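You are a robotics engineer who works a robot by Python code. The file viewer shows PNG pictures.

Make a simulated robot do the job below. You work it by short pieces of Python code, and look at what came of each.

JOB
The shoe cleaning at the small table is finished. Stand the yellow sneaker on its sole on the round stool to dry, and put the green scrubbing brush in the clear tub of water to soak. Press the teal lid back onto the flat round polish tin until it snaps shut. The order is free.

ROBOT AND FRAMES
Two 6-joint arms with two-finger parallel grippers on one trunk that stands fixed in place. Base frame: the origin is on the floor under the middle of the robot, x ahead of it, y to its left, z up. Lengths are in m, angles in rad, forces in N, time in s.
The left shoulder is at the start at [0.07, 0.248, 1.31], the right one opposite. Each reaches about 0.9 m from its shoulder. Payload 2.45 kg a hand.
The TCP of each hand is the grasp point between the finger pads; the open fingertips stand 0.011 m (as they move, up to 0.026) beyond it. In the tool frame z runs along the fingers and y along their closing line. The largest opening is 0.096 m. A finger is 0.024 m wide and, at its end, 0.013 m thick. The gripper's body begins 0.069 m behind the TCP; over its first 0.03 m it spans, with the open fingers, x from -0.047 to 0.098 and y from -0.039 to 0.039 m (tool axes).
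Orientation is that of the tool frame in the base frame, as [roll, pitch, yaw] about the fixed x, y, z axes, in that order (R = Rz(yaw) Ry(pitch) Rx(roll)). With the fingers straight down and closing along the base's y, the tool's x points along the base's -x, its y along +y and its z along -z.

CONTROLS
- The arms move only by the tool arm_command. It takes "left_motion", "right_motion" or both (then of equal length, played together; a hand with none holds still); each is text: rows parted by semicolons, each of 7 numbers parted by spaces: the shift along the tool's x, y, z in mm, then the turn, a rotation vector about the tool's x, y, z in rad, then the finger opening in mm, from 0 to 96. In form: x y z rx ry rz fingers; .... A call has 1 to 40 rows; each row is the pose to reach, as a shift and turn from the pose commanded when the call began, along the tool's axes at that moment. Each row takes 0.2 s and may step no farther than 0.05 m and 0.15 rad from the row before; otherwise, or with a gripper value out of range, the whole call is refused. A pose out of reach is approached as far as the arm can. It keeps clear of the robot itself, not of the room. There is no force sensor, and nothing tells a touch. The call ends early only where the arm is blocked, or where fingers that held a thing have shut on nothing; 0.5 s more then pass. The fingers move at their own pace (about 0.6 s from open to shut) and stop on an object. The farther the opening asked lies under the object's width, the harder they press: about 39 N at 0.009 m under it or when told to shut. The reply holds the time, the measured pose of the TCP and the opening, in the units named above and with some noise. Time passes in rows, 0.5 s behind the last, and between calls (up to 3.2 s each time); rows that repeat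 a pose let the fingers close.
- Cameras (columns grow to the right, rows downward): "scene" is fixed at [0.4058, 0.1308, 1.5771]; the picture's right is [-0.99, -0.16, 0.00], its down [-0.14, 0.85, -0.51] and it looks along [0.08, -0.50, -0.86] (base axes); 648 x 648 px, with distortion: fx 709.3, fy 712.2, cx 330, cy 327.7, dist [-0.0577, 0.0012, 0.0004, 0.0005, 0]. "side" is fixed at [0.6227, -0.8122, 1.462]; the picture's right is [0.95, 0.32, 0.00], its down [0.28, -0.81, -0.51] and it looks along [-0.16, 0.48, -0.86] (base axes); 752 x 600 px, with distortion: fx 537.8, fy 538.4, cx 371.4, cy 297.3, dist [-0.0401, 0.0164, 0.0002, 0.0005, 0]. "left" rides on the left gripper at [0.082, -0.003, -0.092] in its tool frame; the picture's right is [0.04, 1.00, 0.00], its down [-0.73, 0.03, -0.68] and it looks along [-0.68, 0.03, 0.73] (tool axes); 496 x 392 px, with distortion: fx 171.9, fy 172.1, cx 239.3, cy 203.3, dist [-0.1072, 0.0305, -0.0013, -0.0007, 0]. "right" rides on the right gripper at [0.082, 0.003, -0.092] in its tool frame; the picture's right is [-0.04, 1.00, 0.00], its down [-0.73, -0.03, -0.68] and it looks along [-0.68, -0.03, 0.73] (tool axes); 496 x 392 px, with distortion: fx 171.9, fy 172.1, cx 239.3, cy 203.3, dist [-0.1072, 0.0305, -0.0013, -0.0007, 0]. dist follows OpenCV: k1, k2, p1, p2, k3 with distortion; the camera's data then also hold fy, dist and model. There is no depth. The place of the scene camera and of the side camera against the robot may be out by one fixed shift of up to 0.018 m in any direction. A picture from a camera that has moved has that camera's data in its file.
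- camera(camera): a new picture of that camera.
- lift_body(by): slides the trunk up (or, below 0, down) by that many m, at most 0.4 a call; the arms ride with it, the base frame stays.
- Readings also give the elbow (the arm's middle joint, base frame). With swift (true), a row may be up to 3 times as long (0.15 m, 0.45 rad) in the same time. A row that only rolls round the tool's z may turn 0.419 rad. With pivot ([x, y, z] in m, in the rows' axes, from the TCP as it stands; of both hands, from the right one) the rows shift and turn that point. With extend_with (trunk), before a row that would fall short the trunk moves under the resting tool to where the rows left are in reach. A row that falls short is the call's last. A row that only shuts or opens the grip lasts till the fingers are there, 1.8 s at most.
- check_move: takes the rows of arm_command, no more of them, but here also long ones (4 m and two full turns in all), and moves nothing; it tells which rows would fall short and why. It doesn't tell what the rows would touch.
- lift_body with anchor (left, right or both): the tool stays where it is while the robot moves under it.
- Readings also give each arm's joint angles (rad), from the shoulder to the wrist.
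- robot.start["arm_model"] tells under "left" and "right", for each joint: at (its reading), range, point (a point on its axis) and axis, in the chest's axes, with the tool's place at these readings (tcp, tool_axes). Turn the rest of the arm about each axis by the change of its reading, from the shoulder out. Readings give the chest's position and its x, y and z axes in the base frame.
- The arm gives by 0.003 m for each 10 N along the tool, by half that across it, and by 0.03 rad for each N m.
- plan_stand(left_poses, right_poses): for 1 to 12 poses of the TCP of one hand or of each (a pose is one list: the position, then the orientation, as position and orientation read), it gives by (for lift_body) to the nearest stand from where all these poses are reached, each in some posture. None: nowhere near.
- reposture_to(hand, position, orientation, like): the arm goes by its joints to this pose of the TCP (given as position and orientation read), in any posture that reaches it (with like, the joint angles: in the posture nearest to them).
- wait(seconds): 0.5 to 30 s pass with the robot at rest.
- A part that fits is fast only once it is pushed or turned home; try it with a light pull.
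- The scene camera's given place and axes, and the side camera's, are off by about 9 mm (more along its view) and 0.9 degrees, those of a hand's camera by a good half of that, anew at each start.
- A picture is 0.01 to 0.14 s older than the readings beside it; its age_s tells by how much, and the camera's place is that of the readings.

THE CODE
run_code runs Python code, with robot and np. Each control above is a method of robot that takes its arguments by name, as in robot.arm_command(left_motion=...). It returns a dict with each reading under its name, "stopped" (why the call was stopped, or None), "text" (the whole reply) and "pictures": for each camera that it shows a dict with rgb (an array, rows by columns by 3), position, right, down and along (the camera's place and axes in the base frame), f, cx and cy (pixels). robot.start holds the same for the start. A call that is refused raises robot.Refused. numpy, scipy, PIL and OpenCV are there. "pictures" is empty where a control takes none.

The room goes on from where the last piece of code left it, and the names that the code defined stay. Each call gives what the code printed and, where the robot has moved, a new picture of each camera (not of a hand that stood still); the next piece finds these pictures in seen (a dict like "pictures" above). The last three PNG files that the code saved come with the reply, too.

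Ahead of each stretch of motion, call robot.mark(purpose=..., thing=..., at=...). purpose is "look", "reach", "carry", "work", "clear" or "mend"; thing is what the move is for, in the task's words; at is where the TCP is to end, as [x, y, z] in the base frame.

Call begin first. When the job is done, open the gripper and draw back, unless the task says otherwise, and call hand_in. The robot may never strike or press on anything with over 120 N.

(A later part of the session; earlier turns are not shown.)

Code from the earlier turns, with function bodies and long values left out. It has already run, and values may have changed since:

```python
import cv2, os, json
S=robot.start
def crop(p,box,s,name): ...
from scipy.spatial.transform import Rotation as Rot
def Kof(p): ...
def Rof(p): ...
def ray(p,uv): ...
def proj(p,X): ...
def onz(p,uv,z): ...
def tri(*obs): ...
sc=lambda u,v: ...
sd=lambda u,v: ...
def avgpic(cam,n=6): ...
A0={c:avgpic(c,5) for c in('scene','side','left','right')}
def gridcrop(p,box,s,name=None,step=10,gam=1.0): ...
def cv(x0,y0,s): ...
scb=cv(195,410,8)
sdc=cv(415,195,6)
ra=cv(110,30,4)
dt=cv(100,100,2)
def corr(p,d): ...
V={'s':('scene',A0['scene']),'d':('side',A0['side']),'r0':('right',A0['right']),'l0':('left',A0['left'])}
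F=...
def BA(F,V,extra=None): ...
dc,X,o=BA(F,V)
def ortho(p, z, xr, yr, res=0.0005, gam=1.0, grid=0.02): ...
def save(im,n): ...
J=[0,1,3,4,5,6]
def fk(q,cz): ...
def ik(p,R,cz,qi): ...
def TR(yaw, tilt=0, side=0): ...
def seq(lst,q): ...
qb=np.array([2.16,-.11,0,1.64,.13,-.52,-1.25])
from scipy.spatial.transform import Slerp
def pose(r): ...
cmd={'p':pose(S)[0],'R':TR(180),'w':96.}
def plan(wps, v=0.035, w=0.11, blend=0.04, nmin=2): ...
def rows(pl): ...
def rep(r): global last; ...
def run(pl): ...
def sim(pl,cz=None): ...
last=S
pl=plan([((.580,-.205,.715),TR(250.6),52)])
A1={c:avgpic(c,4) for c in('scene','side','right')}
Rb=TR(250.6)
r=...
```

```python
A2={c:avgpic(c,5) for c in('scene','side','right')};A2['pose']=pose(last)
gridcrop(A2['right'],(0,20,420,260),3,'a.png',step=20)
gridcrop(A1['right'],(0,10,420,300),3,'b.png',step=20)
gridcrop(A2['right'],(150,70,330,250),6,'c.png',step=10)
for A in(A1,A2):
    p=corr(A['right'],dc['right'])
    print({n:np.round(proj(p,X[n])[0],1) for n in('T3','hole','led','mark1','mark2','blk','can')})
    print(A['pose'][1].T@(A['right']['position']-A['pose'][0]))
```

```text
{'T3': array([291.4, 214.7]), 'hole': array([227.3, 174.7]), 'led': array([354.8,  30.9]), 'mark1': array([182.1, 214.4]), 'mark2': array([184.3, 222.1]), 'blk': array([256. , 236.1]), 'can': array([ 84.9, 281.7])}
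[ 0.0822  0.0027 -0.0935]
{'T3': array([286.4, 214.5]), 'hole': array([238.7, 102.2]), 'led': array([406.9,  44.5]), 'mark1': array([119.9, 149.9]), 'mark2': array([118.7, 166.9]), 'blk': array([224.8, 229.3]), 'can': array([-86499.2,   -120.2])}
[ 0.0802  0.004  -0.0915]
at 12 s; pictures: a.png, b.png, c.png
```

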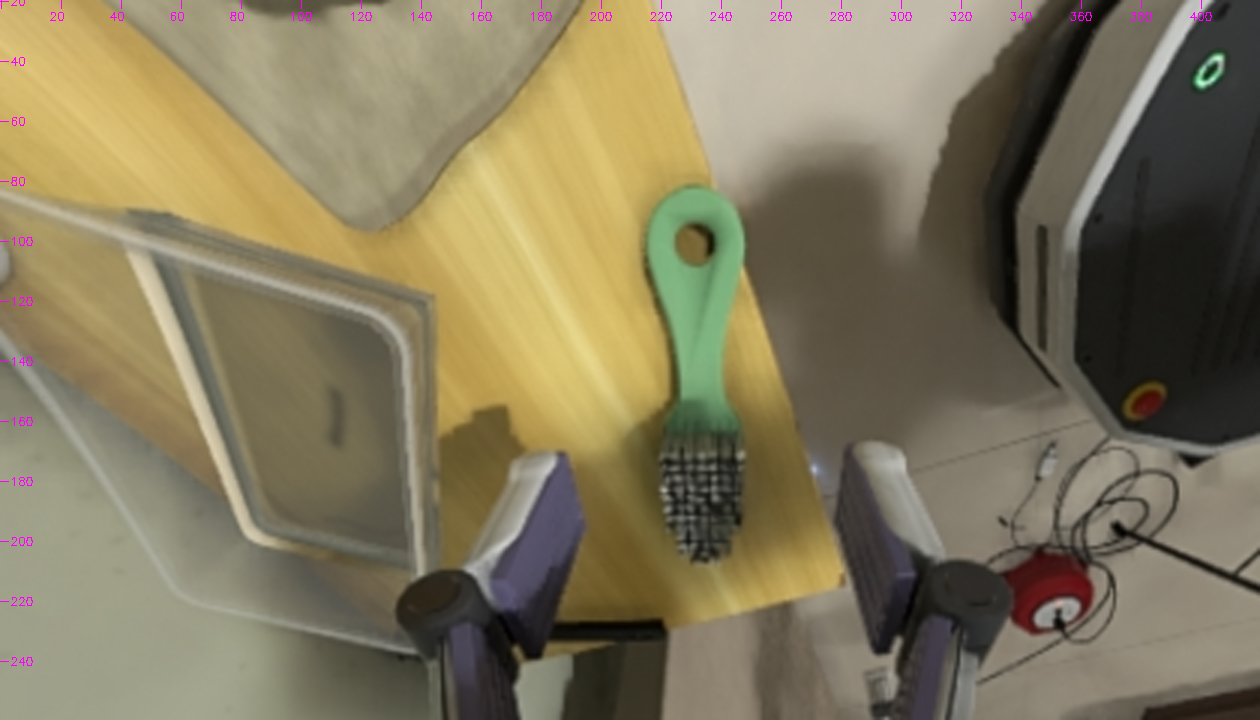

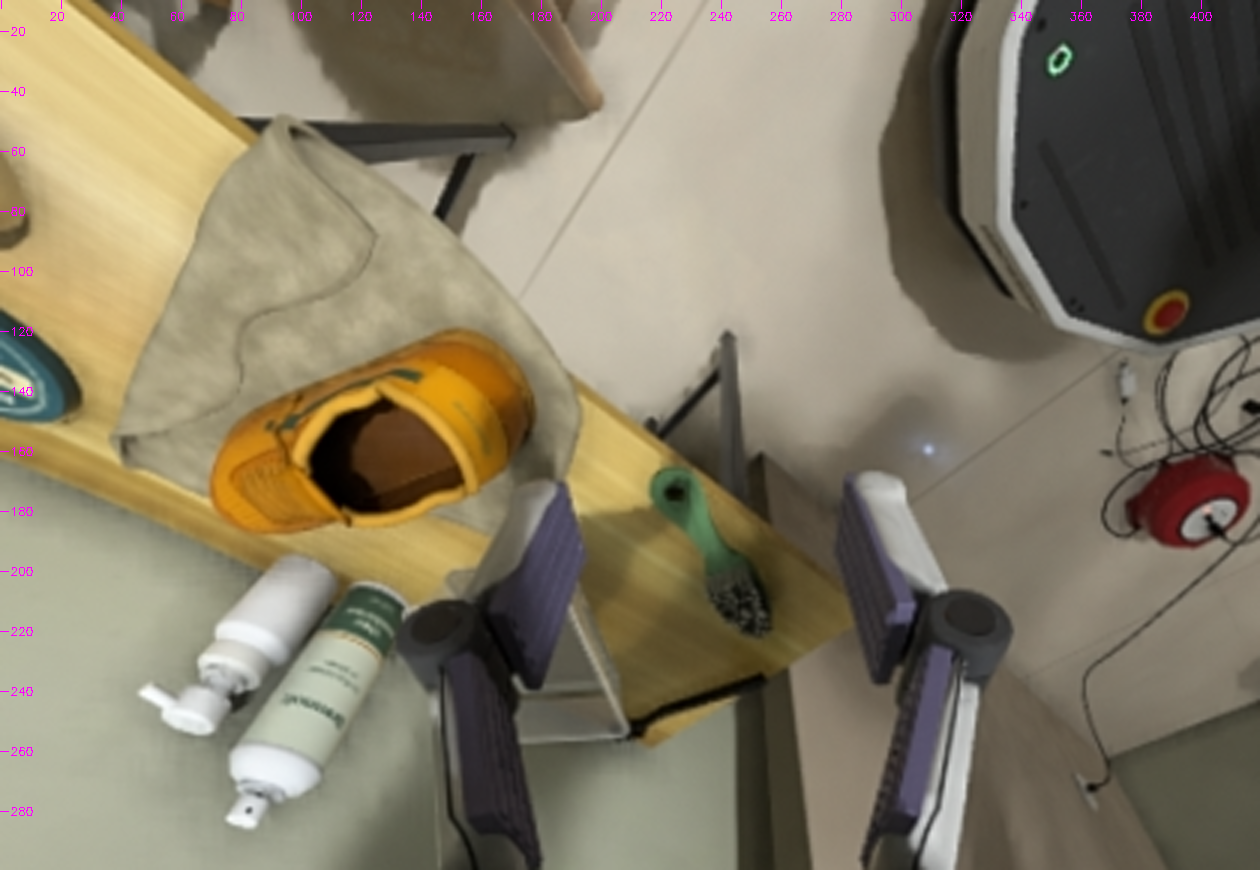

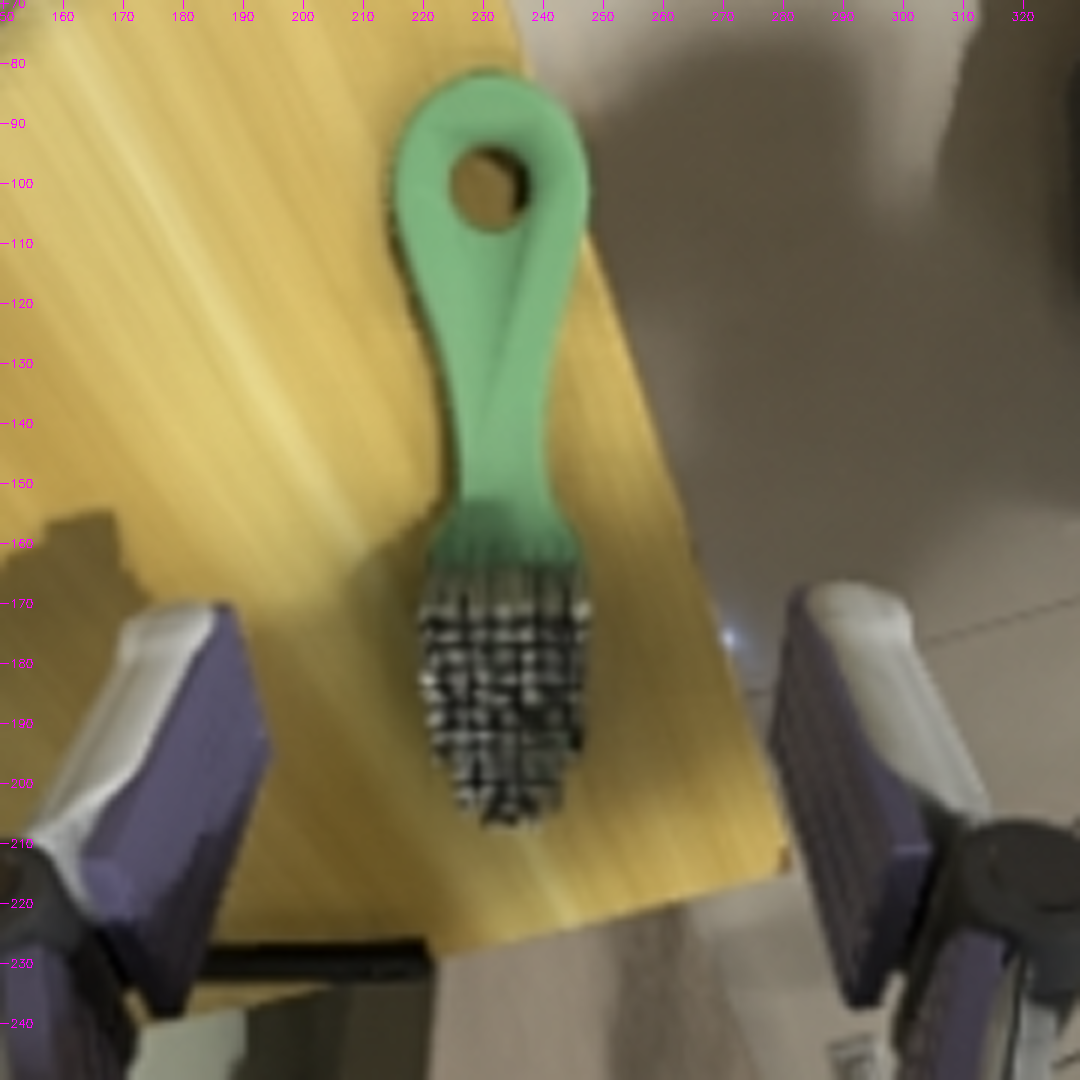

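```python
r2a=cv(0,20,3);r1a=cv(0,10,3);r2c=cv(150,70,6)
V['r1']=('right',A1['right']);V['r2']=('right',A2['right'])
F['T3']['r2']=r2c(793,871);F['hole']['r2']=r2c(490,189);F['led']['r2']=r2a(1210,71);F['mark1']['r2']=r2a(334,390);F['mark2']['r2']=r2a(337,443);F['blk']['r2']=r2c(428,962)
F['hole']['r1']=r1a(675,487);F['led']['r1']=r1a(1060,60);F['blk']['r1']=r1a(763,682);F['can']['r1']=r1a(241,823)
F['estop']={'d':dt(461,192),'r0':(433.5,16.5),'r1':r1a(1169,314),'r2':r2a(1147,402)}
F['T4']['r1']=r1a(648,748)
F['bA']={'s':scb(313,422),'r2':r2c(425,611)};F['bB']={'s':scb(458,510),'d':sdc(240,290),'r2':r2c(582,610)}
# nominal hand camera in tool frame
def toolcam(p,ps):
    q=dict(p);q['position']=np.array([.082,.003,-.092]);Rc=ps[1].T@Rof(p);q['right'],q['down'],q['along']=Rc.T;return q
for A,ps in((A0,pose(S)),(A1,A1['pose']),(A2,A2['pose'])): print(ps[1].T@(A['right']['position']-ps[0]),Rot.from_matrix(ps[1].T@Rof(A['right'])).as_rotvec())
TC=toolcam(A0['right'],pose(S))
Rm=Rot.from_matrix([ps[1].T@Rof(A['right']) for A,ps in((A0,pose(S)),(A1,A1['pose']),(A2,A2['pose']))]).mean().as_matrix();TC['right'],TC['down'],TC['along']=Rm.T
FG=[((.012,-.0479,.011),ra(212,600)),((-.012,-.0479,.011),ra(252,700)),((.012,.0479,.011),ra(793,586)),((-.012,.0479,.011),ra(766,690)),
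((.012,-.0327,.020),r2c(232,604)),((-.012,-.0327,.020),r2c(272,748)),((.012,.0327,.020),r2c(790,588)),((-.012,.0327,.020),r2c(768,735))]
def ex(d,X): return list(((proj(corr(TC,d['right']),[a for a,b in FG])-np.array([b for a,b in FG]))/1.5).ravel())
for e in(None,ex):
    dc,X,o=BA(F,V,e)
    print(o.cost,dc);print(np.round(np.array(ex(dc,X))*1.5,1))
    for n in X: print(n,X[n],{v:np.round(proj(corr(V[v][1],dc[V[v][0]]),X[n])[0]-F[n][v],1).tolist() for v in F[n]})
```

```text
[ 0.0812  0.0036 -0.0932] [-0.5748 -0.5984  1.5268]
[ 0.0822  0.0027 -0.0935] [-0.5747 -0.5989  1.5292]
[ 0.0802  0.004  -0.0915] [-0.5738 -0.5988  1.5302]
39.06151311752887 {'scene': array([-0.0041, -0.0039, -0.0009, -0.0088, -0.0093,  0.0146]), 'side': array([ 0.0075, -0.0052, -0.0033, -0.0012,  0.0006, -0.0021]), 'right': array([ 0.0024, -0.0015,  0.0073, -0.0055,  0.0016, -0.0103]), 'left': array([ 0.0003,  0.0043,  0.0022, -0.008 ,  0.0009, -0.0036])}
[ 4.1 -0.5  3.6 -0.4 -1.8 -0.3 -2.1 -0.2  2.5  1.   2.3  2.1  0.3  1.4  0.1  2.6]
T1 [ 0.8481 -0.6491  0.6017] {'s': [-0.2, -0.2], 'd': [-0.1, -0.0], 'r0': [0.3, -0.2]}
T2 [ 0.5598 -0.6489  0.6017] {'s': [-0.2, 0.2], 'd': [-0.0, -0.1], 'r0': [-0.8, -0.1]}
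T3 [ 0.5599 -0.0517  0.6017] {'s': [-1.0, -0.4], 'd': [-0.0, -0.3], 'r0': [0.0, -1.6], 'l0': [0.2, -0.2], 'r2': [0.5, -0.0]}
T4 [ 0.8484 -0.0527  0.6017] {'s': [-0.0, -0.2], 'd': [0.2, 0.2], 'r1': [1.2, -0.1]}
led [ 0.174  -0.1533  0.258 ] {'s': [0.2, 0.1], 'd': [0.2, 0.4], 'r0': [0.2, -0.2], 'r2': [0.5, -0.2], 'r1': [-0.5, 0.8]}
lid [ 0.7587 -0.5897  0.612 ] {'s': [0.2, 0.2], 'd': [0.1, 0.0], 'r0': [-0.2, 0.4]}
tin [ 0.6489 -0.5992  0.62  ] {'s': [0.0, -0.0], 'd': [0.0, 0.0], 'r0': [0.1, -0.1]}
hole [ 0.5716 -0.243   0.6087] {'s': [0.2, 0.4], 'd': [0.1, 0.3], 'r2': [0.1, -0.4], 'r1': [-0.2, 2.7]}
can [ 0.8158 -0.3553  0.7806] {'s': [0.1, -0.1], 'd': [-0.0, -0.0], 'r0': [-0.4, 0.7], 'r1': [0.4, -0.1]}
mark1 [ 0.7329 -0.2514  0.608 ] {'s': [-0.0, -0.5], 'd': [0.1, 0.2], 'r2': [0.4, 0.2]}
mark2 [ 0.7551 -0.2322  0.6066] {'s': [0.1, 0.3], 'd': [-0.0, -0.1], 'r2': [-0.3, -0.1]}
blk [ 0.6709 -0.0608  0.6096] {'s': [0.3, 0.3], 'd': [-0.1, -0.2], 'l0': [-0.2, 0.6], 'r2': [-0.4, 0.1], 'r1': [0.0, -0.5]}
cross [ 0.1808 -0.4371  0.0002] {'s': [-0.1, 0.1], 'r0': [-0.1, -0.1]}
cloth [ 0.7907 -0.5261  0.6105] {'s': [-0.3, -0.0], 'd': [-0.3, 0.0]}
estop [0.1707 0.1549 0.258 ] {'d': [-0.5, 0.0], 'r0': [-0.1, -0.1], 'r1': [-0.2, 0.3], 'r2': [0.1, 0.3]}
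bA [ 0.6109 -0.1821  0.6293] {'s': [0.1, 0.1], 'r2': [-0.1, 0.0]}
bB [ 0.5823 -0.1708  0.6281] {'s': [0.3, 0.0], 'd': [0.4, -0.3], 'r2': [-0.1, -0.2]}
44.17421742135953 {'scene': array([-0.0042, -0.0005,  0.002 , -0.0083, -0.0104,  0.0111]), 'side': array([ 0.0109, -0.0051,  0.001 , -0.0008, -0.0016, -0.0051]), 'right': array([ 0.0028, -0.0013,  0.0109, -0.0043,  0.0049, -0.0125]), 'left': array([ 0.001 ,  0.0032,  0.0033, -0.0068,  0.0026, -0.0024])}
[ 0.8 -1.4  0.8 -0.5 -0.9 -0.9 -1.6 -0.1  0.1 -0.   0.2  1.9  0.5  0.6  0.1  2.5]
T1 [ 0.8492 -0.6453  0.5995] {'s': [-0.2, -0.3], 'd': [-0.1, -0.0], 'r0': [0.3, -0.2]}
T2 [ 0.5615 -0.6462  0.5996] {'s': [-0.2, 0.2], 'd': [0.0, -0.1], 'r0': [-0.7, -0.2]}
T3 [ 0.5593 -0.0501  0.5996] {'s': [-1.0, -0.5], 'd': [-0.0, -0.2], 'r0': [0.1, -1.8], 'l0': [0.2, -0.2], 'r2': [0.4, -0.0]}
T4 [ 0.8472 -0.0499  0.5995] {'s': [-0.0, -0.2], 'd': [0.1, 0.2], 'r1': [1.2, 0.0]}
led [ 0.1745 -0.1531  0.2574] {'s': [0.2, 0.0], 'd': [0.2, 0.4], 'r0': [0.3, -0.2], 'r2': [0.4, -0.1], 'r1': [-0.6, 0.7]}
lid [ 0.7598 -0.5864  0.6098] {'s': [0.2, 0.2], 'd': [0.1, 0.1], 'r0': [-0.1, 0.3]}
tin [ 0.6503 -0.5962  0.6178] {'s': [0.0, -0.1], 'd': [0.0, 0.0], 'r0': [0.1, -0.1]}
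hole [ 0.5718 -0.2408  0.6067] {'s': [0.2, 0.5], 'd': [0.2, 0.3], 'r2': [0.1, -0.5], 'r1': [-0.1, 2.7]}
can [ 0.8161 -0.352   0.7778] {'s': [0.0, -0.1], 'd': [0.0, -0.0], 'r0': [-0.1, 0.6], 'r1': [0.2, -0.2]}
mark1 [ 0.7327 -0.2486  0.6057] {'s': [-0.0, -0.4], 'd': [0.1, 0.1], 'r2': [0.3, 0.1]}
mark2 [ 0.7548 -0.2293  0.6043] {'s': [0.1, 0.4], 'd': [-0.1, -0.1], 'r2': [-0.3, -0.1]}
blk [ 0.6702 -0.0587  0.6075] {'s': [0.3, 0.2], 'd': [-0.2, -0.1], 'l0': [-0.1, 0.5], 'r2': [-0.5, 0.1], 'r1': [0.1, -0.5]}
cross [ 0.1821 -0.4362  0.0002] {'s': [-0.1, 0.1], 'r0': [-0.1, -0.1]}
cloth [ 0.7915 -0.5227  0.6082] {'s': [-0.3, -0.0], 'd': [-0.3, 0.0]}
estop [0.1701 0.1545 0.2574] {'d': [-0.5, 0.0], 'r0': [-0.2, -0.1], 'r1': [-0.2, 0.3], 'r2': [0.1, 0.4]}
bA [ 0.6107 -0.1799  0.6272] {'s': [0.2, 0.1], 'r2': [-0.1, 0.0]}
bB [ 0.5821 -0.1687  0.626 ] {'s': [0.3, 0.0], 'd': [0.4, -0.3], 'r2': [-0.1, -0.2]}
at 12 s; pictures: none, as the robot has not moved
```

```python
H2=corr(A2['right'],dc['right'])
for z in(.605,.609): print([onz(H2,r2c(*uv),z)[:2] for uv in((491,70),(490,189),(460,460),(546,460),(506,560))])
neck=(onz(H2,r2c(460,460),.606)+onz(H2,r2c(546,460),.606))/2;print(neck)
def go(pl,force=False):
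    t=robot.check_move(right_motion=rows(pl))['text'];print('check:',t)
    if 'fall short:' in t and not force: raise RuntimeError('would fall short')
    r=run(pl)
    if 'out of reach' in r['text']: print(r['text']);raise RuntimeError('short')
    return r
g=np.array([neck[0],neck[1],.628])
assert np.linalg.norm(g[:2]-[.586,-.2])<.008
pl=plan([(g+[0,0,.03],Rb,50),(g,Rb,46)],v=.025,blend=.015)
pl+=[(g,Rb,6.)]
robot.mark(purpose='reach',thing='green scrubbing brush',at=g.tolist())
r=go(pl)
```

```text
[array([ 0.5653, -0.2564]), array([ 0.5723, -0.2402]), array([ 0.5969, -0.1971]), array([ 0.581, -0.191]), array([ 0.597 , -0.1731])]
[array([ 0.565 , -0.2567]), array([ 0.5718, -0.2409]), array([ 0.5959, -0.1987]), array([ 0.5804, -0.1927]), array([ 0.596 , -0.1751])]
[ 0.5888 -0.1944  0.606 ]
check: every row is in reach
t 18.4 stop None p [ 0.5895 -0.1947  0.6325] dp mm [ 0.7 -0.3  4.5] dR [-0.0057 -0.0071 -0.0046] w 0.0029 q [2.077, -0.134, 0.0, 1.578, 0.127, -0.492, -1.222] chest [0.0039, 0.0009, 0.9472]
at 18 s; pictures: scene, right, side
```

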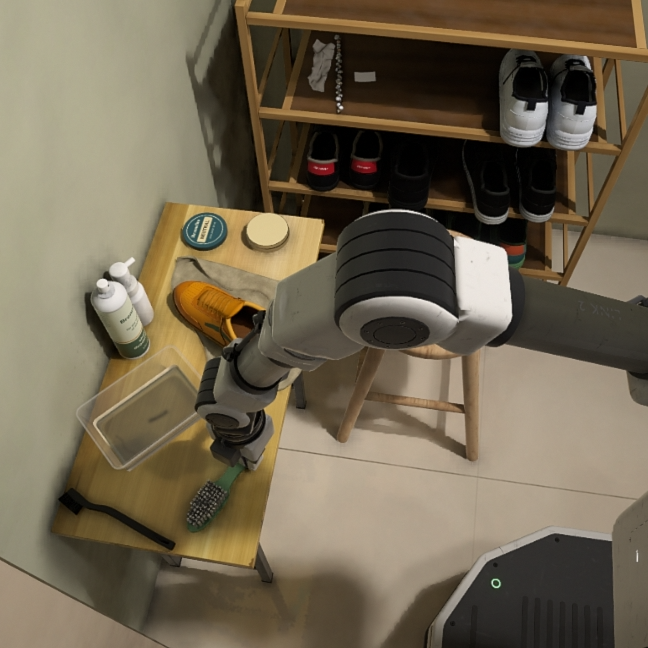

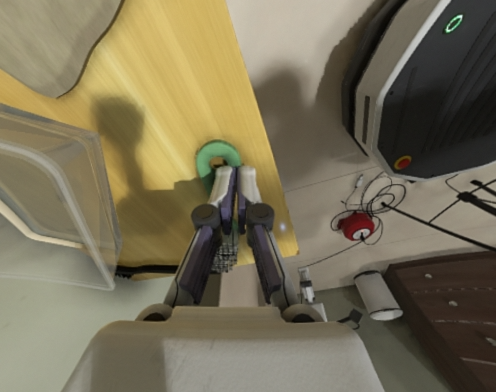

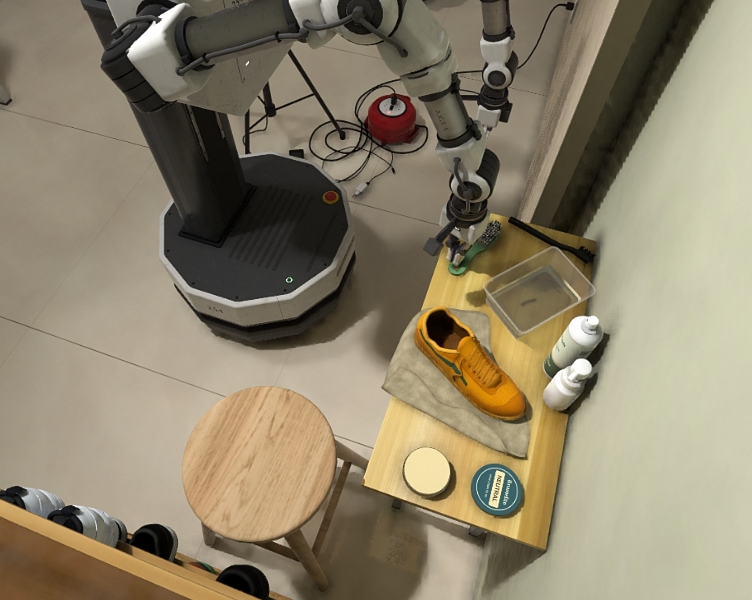

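```python
print(last['text'])
A3={c:avgpic(c,4) for c in('scene','side','right')};A3['pose']=pose(last)
print(A3['pose'][1].T@(A3['right']['position']-A3['pose'][0]))
gridcrop(A3['right'],(150,120,320,290),6,'a.png',step=10,gam=.8)
gridcrop(A3['scene'],(170,420,290,545),8,'b.png',step=10,gam=.7)
gridcrop(A3['side'],(420,195,520,295),9,'c.png',step=10,gam=.7)
```

```text
clock: 18.4
left_position: [0.5621, 0.2491, 0.5153]
left_orientation: [-3.141, 0.001, -3.141]
left_width: 0.0958
left_joint angles: [1.829, 0.0, 0.0, 1.538, -0.003, -0.288, 0.003]
left_elbow: [0.4434, 0.2466, 1.011]
right_position: [0.5895, -0.1947, 0.6325]
right_orientation: [-3.133, -0.003, -1.914]
right_width: 0.0029
right_joint angles: [2.077, -0.134, 0.0, 1.578, 0.127, -0.492, -1.222]
right_elbow: [0.4111, -0.1979, 1.0986]
right joints allow a turn about the tool's z of: [4.189, -1.745]
trunk travel left (down, up): [-0.429, 0.411]
chest position: [0.0039, 0.0009, 0.9472]
chest axes: [[1.0, 0.0, -0.0032], [0.0, 1.0, -0.0006], [0.0032, 0.0006, 1.0]]
[ 0.0784  0.0007 -0.0923]
at 18 s; pictures: a.png, b.png, c.png
```

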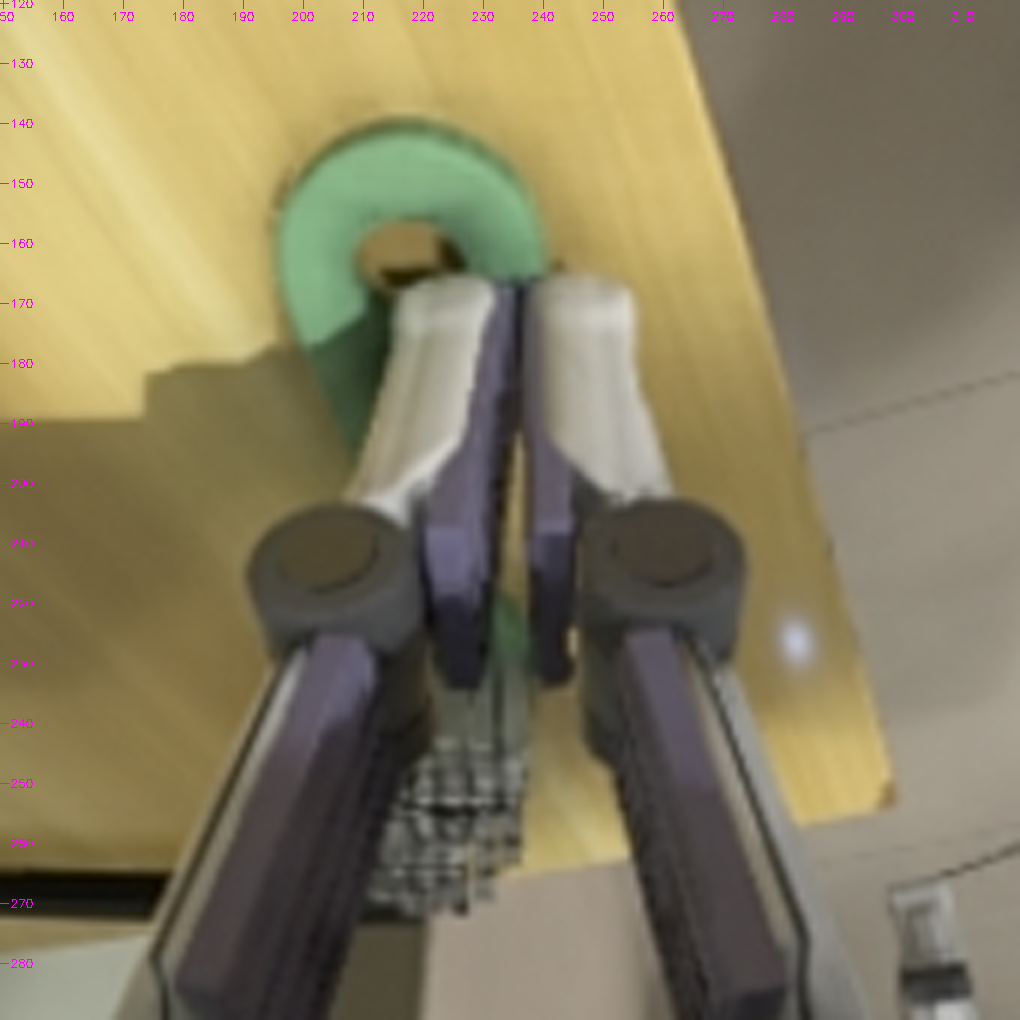

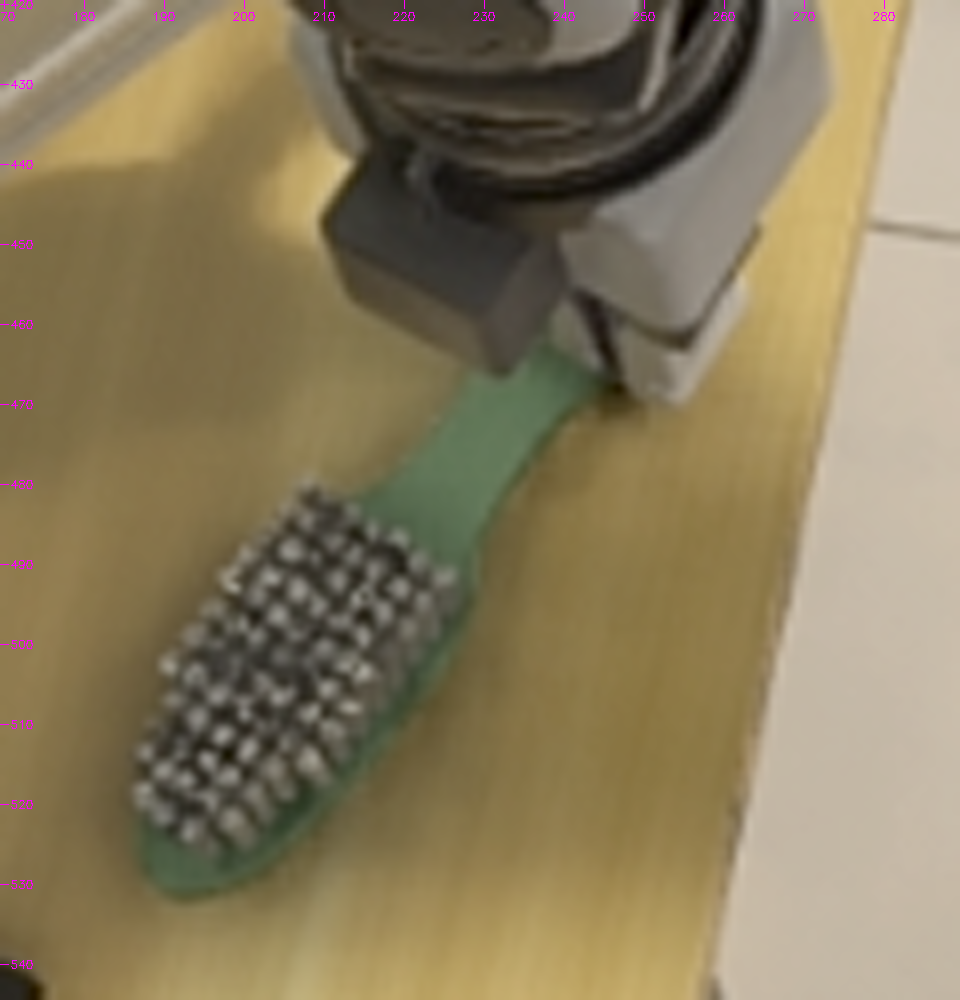

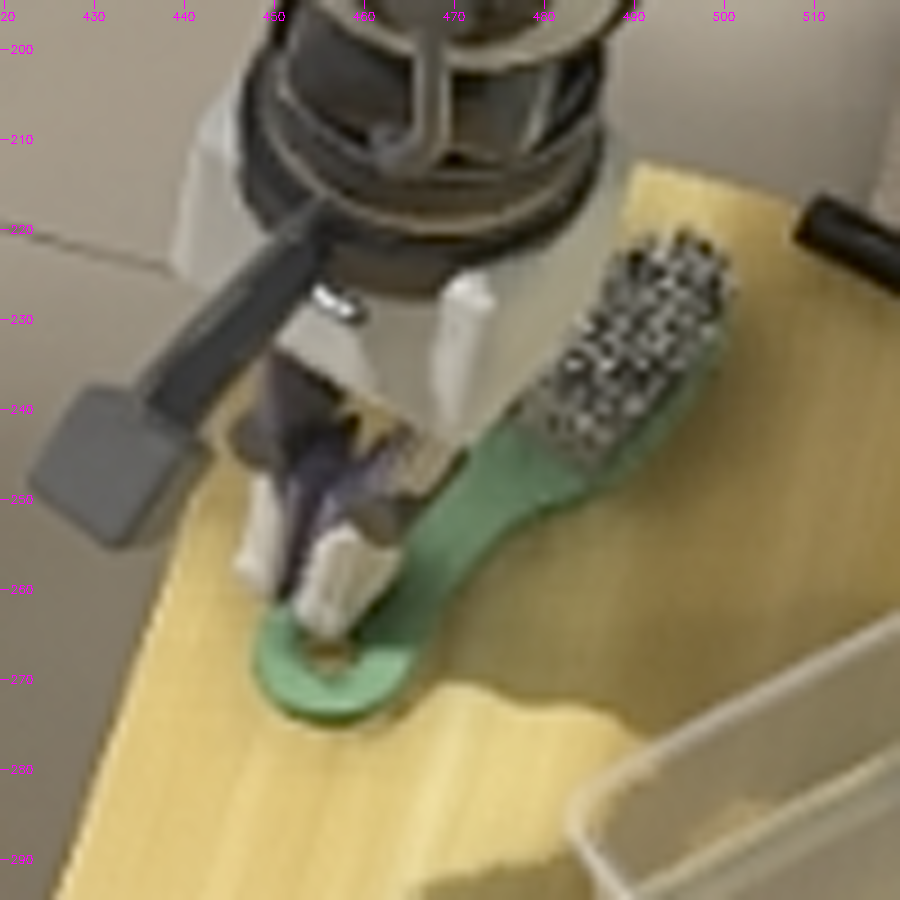

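```python
print(seen['right']['position'],A3['right']['position'],[robot.camera(camera='right')['pictures']['right']['position'] for i in range(2)],A3['pose'][0]+A3['pose'][1]@[.082,.003,-.092])
print(robot.camera(camera='right').keys())
print(Rot.from_matrix(A3['pose'][1].T@Rof(A3['right'])@Rm.T).as_rotvec())
r3=cv(150,120,6);s3=cv(170,420,8);d3=cv(420,195,9)
TCc=corr(TC,dc['right'])
def onplane(p,uv,k,val):
    o,d=ray(p,uv);return o+d*(val-o[k])/d[k]
for cam in (TC,TCc):
  for n,uv in(('96',ra(212,600)),('96',ra(793,586)),('65',r2c(232,604)),('65',r2c(790,588)),('3',r3(520,279))): print(n,onplane(cam,uv,0,.012))
C,D=corr(A0['scene'],dc['scene']),corr(A0['side'],dc['side']);H3=corr(A3['right'],dc['right'])
print('T3',proj(H3,X['T3']),r3(897,803))
print('hole',tri((D,d3(333,660)),(H3,r3(410,257))))
print('bB',tri((C,s3(447,575)),(D,d3(520,378))),'bA',tri((C,s3(310,482)),(D,d3(592,445))))
p,R=A3['pose']
print(proj(C,p+R@[-.012,.0145,.025]),s3(680,407),proj(D,p+R@[.012,-.0145,.025]),d3(330,640))
H2=corr(A2['right'],dc['right']);L=corr(A0['left'],dc['left']);H1=corr(A1['right'],dc['right'])
save(np.vstack([np.hstack([ortho(p,z,(.54,.65),(-.28,-.10),.0004,grid=.01*2) for p in(C,D,H2)]) for z in(.602,.608)]),'a.png')
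gridcrop(A0['left'],(0,80,100,150),10,'b.png');gridcrop(A1['right'],(205,155,275,230),10,'c.png')
```

```text
[ 0.5618 -0.2678  0.725 ] [ 0.5618 -0.2678  0.725 ] [array([ 0.5618, -0.2678,  0.725 ]), array([ 0.5618, -0.2678,  0.725 ])] [ 0.5584 -0.2704  0.7247]
dict_keys(['stopped', 'text', 'taken', 'pictures'])
[-0.0024 -0.0005  0.0003]
96 [ 0.012  -0.0572  0.0122]
96 [0.012  0.0496 0.0104]
65 [ 0.012  -0.0401  0.0238]
65 [0.012  0.0325 0.0228]
3 [ 0.012  -0.0023  0.0271]
96 [ 0.012  -0.0479  0.0094]
96 [0.012  0.0482 0.0099]
65 [ 0.012  -0.0328  0.02  ]
65 [0.012  0.0325 0.0208]
3 [0.012  0.001  0.0238]
T3 [[300.9503 253.1674]] (299.08333333333337, 253.41666666666666)
hole (array([ 0.5992, -0.2099,  0.6064]), [0.0008, 0.0008])
bB (array([ 0.6167, -0.1383,  0.6224]), [0.0028, 0.0028]) bA (array([ 0.6395, -0.1507,  0.6243]), [0.0014, 0.0014])
[[256.4693 471.1839]] (254.5625, 470.4375) [[456.8379 267.6524]] (456.22222222222223, 265.6666666666667)
at 18 s; pictures: a.png, b.png, c.png
```

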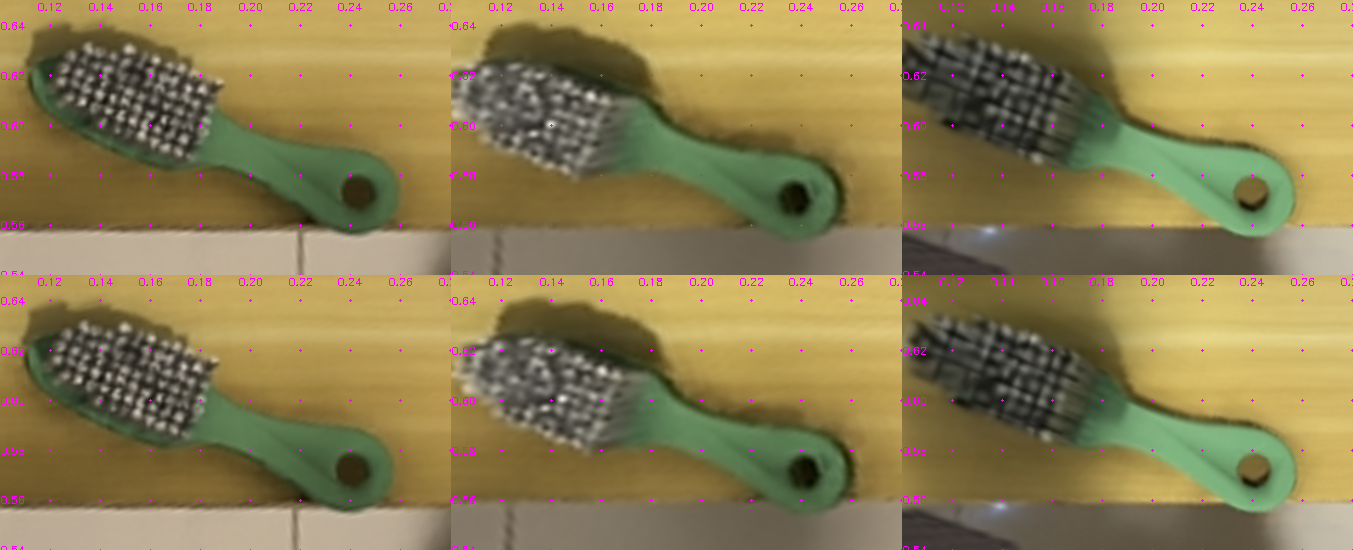

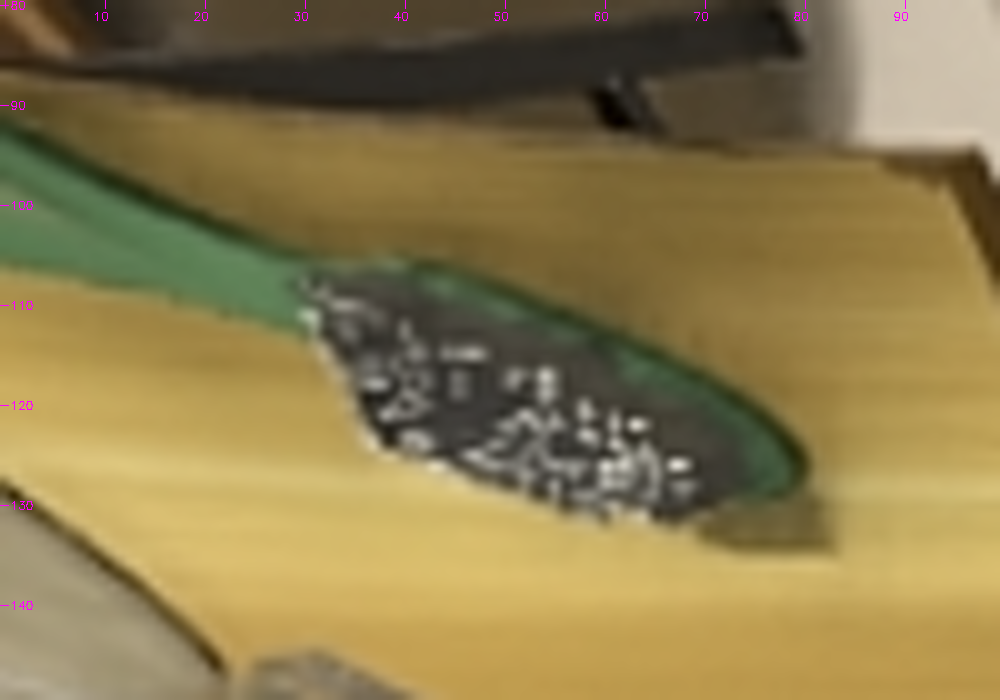

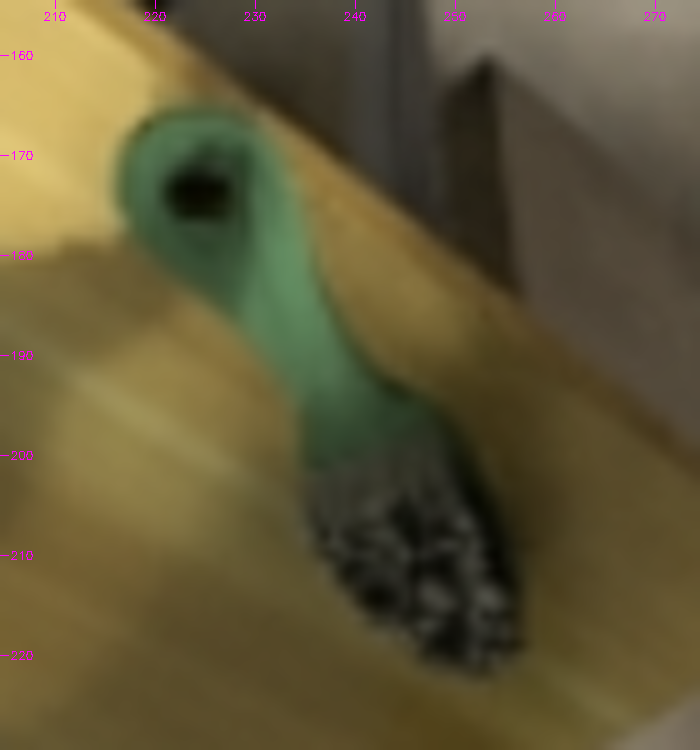

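```python
print([onplane(TCc,r3(*uv),0,.014) for uv in((247,575),(745,565),(392,320),(637,320),(345,500),(668,495),(145,1010),(815,1010))])
def tubpts(c,ang,l,w,z):
    a=np.radians(ang);e=np.array([np.cos(a),np.sin(a)]);f=np.array([-e[1],e[0]])
    return np.array([[*(np.array(c)+sx*l/2*e+sy*w/2*f),z] for sx,sy in((1,1),(1,-1),(-1,-1),(-1,1),(1,1))])
def dense(P,n=20): return np.vstack([np.linspace(P[i],P[i+1],n) for i in range(len(P)-1)])
def overlay(p,box,s,curves,gam=1.):
    im=gridcrop(p,box,s,None,step=20,gam=gam)
    for P,col in curves:
        for u,v in proj(p,P): 
            if abs(u)<2000 and abs(v)<2000: cv2.circle(im,(int((u-box[0]+.5)*s),int((v-box[1]+.5)*s)),1,col,-1)
    return im
tc=(.7510,-.2365)
cur=[(dense(tubpts(tc,49,.171,.115,.651)),(255,0,0)),(dense(tubpts(tc,49,.148,.096,.600)),(0,0,255))]
save(np.hstack([overlay(C,(70,340,225,480),5,cur),overlay(D,(470,220,610,360),5,cur)]),'a.png')
save(np.hstack([overlay(H2,(0,70,170,300),4,cur),overlay(H3,(0,70,170,300),4,cur)]),'b.png')
save(overlay(L,(0,130,110,220),9,cur),'c.png')
```

```text
[array([ 0.014 , -0.0207, -0.0254]), array([ 0.014 ,  0.0204, -0.0251]), array([ 0.014 , -0.0127,  0.0125]), array([0.014 , 0.0139, 0.0114]), array([ 0.014 , -0.0137, -0.0164]), array([ 0.014 ,  0.0148, -0.0165]), array([ 0.014 , -0.0197, -0.0608]), array([ 0.014 ,  0.0198, -0.0608])]
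at 18 s; pictures: a.png, b.png, c.png
```

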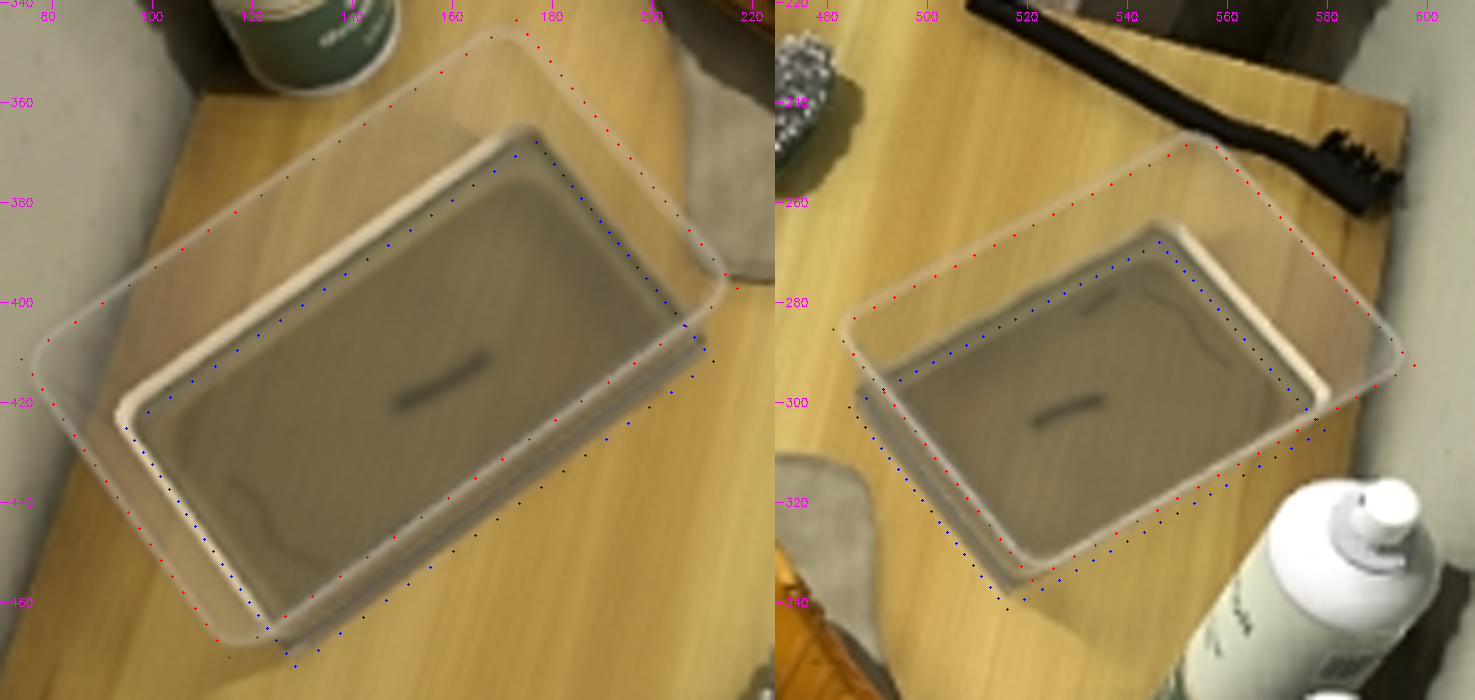

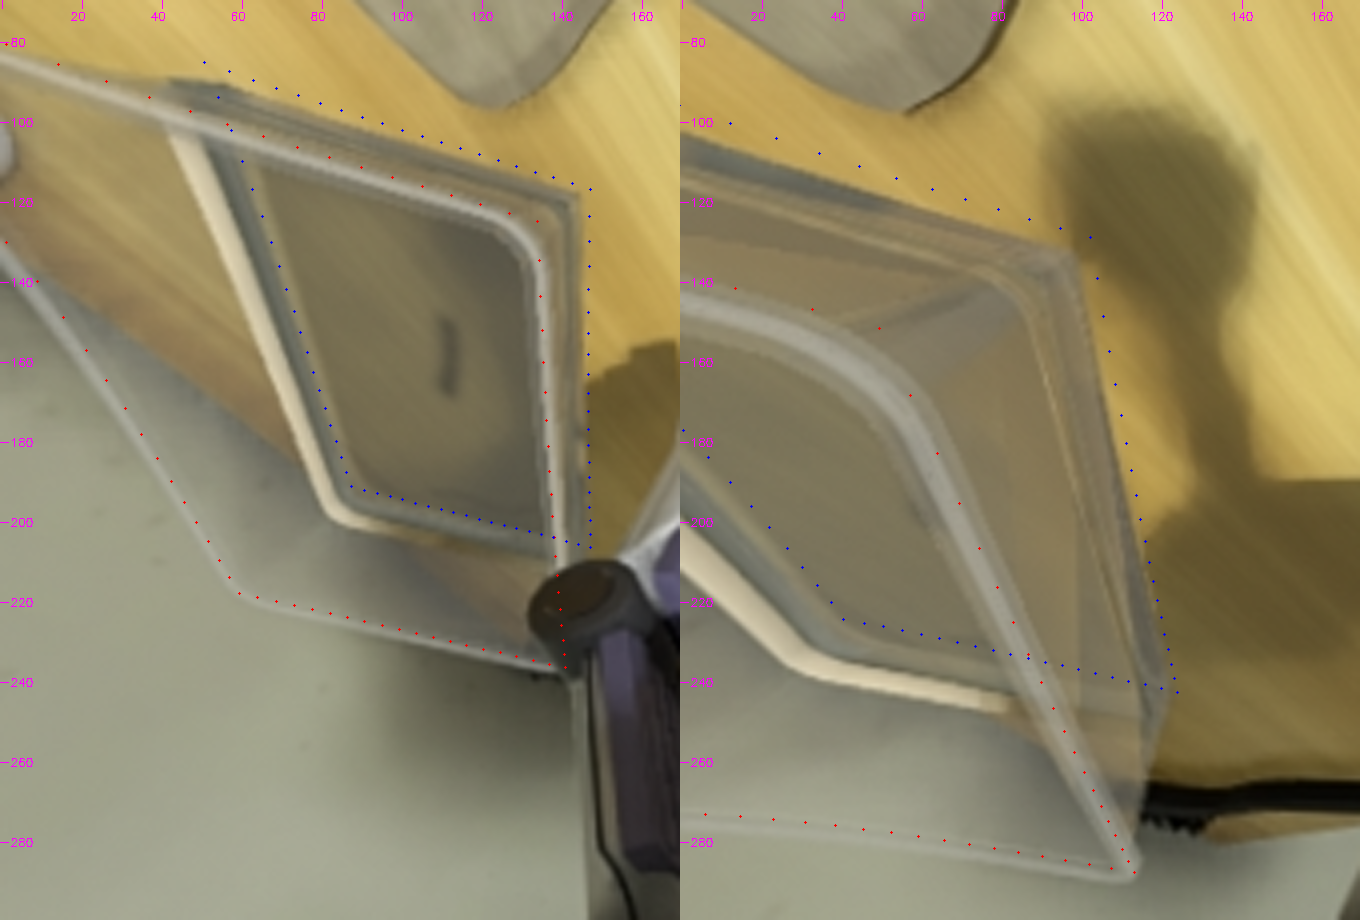

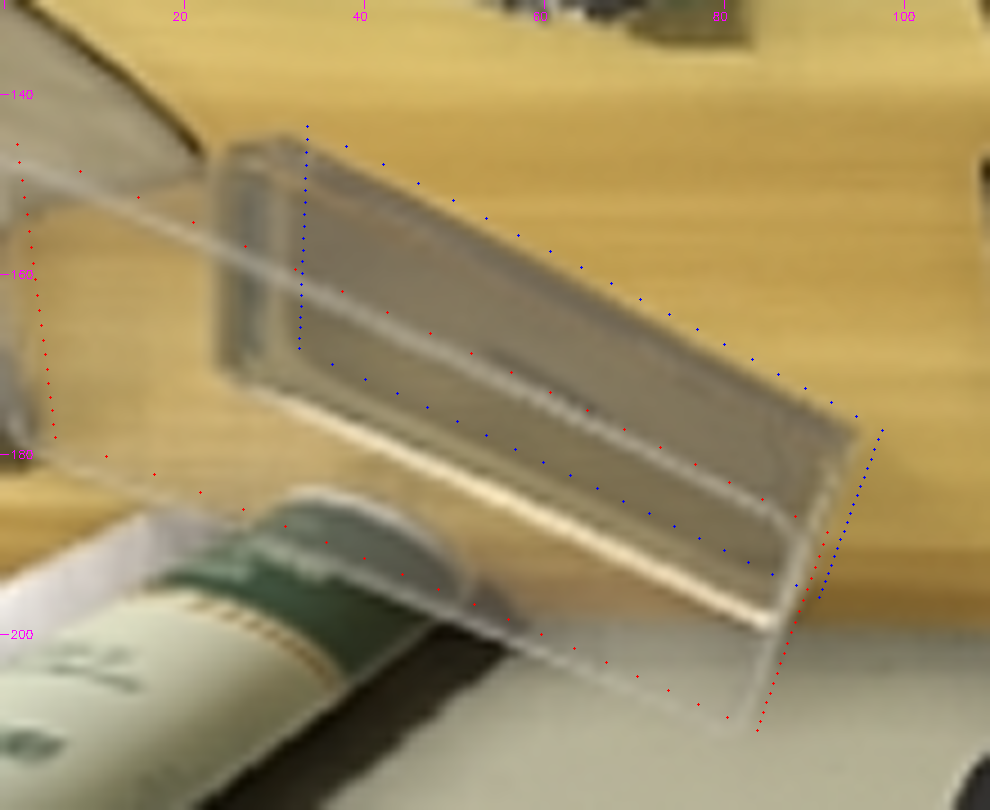

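```python
C3,D3=corr(A3['scene'],dc['scene']),corr(A3['side'],dc['side'])
tip=onz(C3,s3(165,892),.605);hole=np.array([.5992,-.2099,.605]);e=(tip-hole)/np.linalg.norm(tip-hole);ang=np.degrees(np.arctan2(e[1],e[0]));print(tip,np.linalg.norm(tip-hole),ang)
g=tip-.056*e;g[2]=.652;Rb=TR(180+ang);print(g)
p0=cmd['p'].copy()
pl=plan([(p0+[0,0,.014],cmd['R'],6),(p0+[.010,.006,.032],TR(247),40),(g,Rb,60)],v=.02,blend=.008)
robot.mark(purpose='mend',thing='green scrubbing brush',at=g.tolist())
r=go(pl)
```

```text
[ 0.6528 -0.0816  0.605 ] 0.13902246306599422 67.32219927642242
[ 0.6312 -0.1333  0.652 ]
check: every row is in reach
t 20.5 stop None p [ 0.6315 -0.1331  0.6529] dp mm [0.3 0.2 0.9] dR [ 0.001   0.0024 -0.0024] w 0.061 q [2.04, -0.244, 0.0, 1.351, 0.173, -0.682, -1.091] chest [0.0043, -0.0004, 0.9461]
at 21 s; pictures: scene, right, side
```

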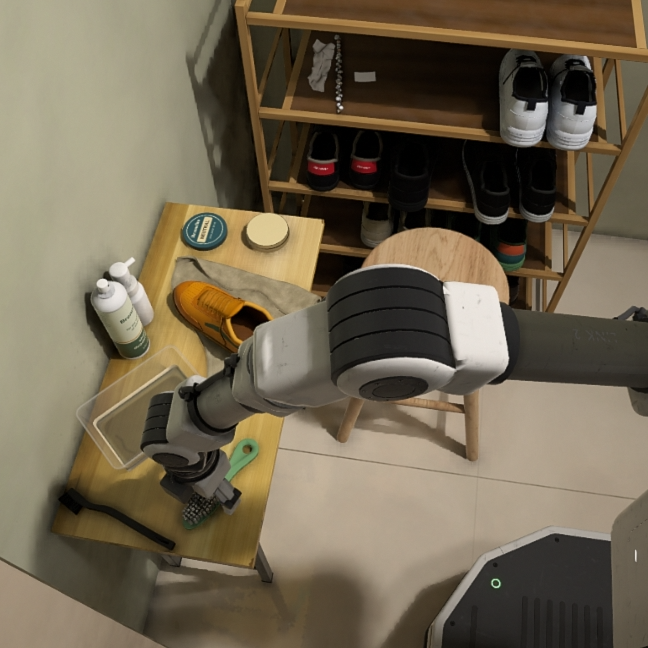

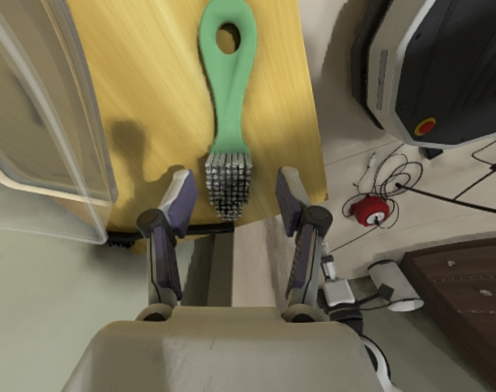

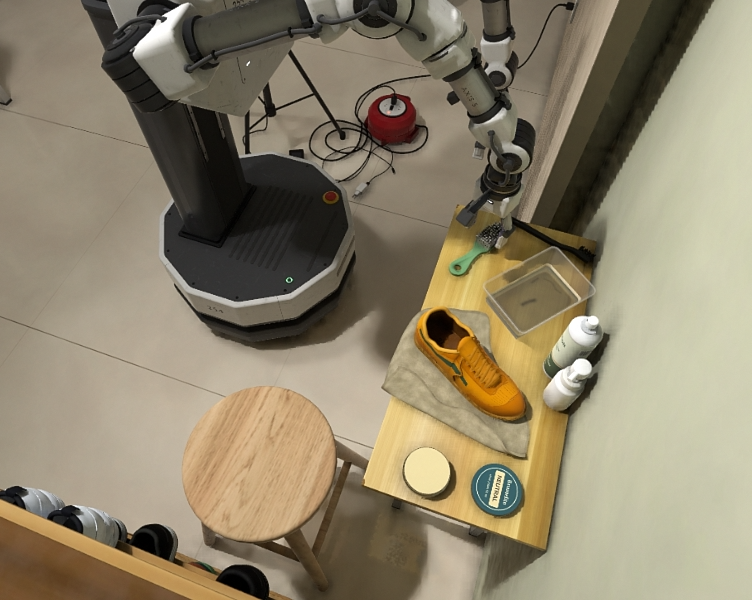

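```python
def snap(n=4):
    A={c:avgpic(c,n) for c in('scene','side','right')};A['pose']=pose(last);A['cmd']=(cmd['p'].copy(),cmd['R'].copy());A['w']=last['right_width']
    print('cam in tool',A['pose'][1].T@(A['right']['position']-A['pose'][0]))
    return A
def cams(A): return [corr(A[c],dc[c]) for c in('scene','side','right')]
def handcam(A,ps=None):
    p,R=ps or A['pose'];q=dict(corr(TC,dc['right']));q['rgb']=A['right']['rgb'];q['position']=p+R@q['position'];q['right'],q['down'],q['along']=(R@Rof(q)).T;return q
A4=snap();C4,D4,H4=cams(A4)
save(np.hstack([ortho(p,.606,(.56,.70),(-.24,-.07),.0004,gam=.8) for p in(C4,D4,handcam(A4))]),'a.png')
gridcrop(A4['right'],(150,70,330,260),5,'b.png',step=10,gam=.8)
print(proj(H4,X['T3']),proj(handcam(A4),X['T3']))
```

```text
cam in tool [ 0.0801  0.0034 -0.0904]
[[329.0643 199.4711]] [[328.2541 199.4812]]
at 21 s; pictures: a.png, b.png
```

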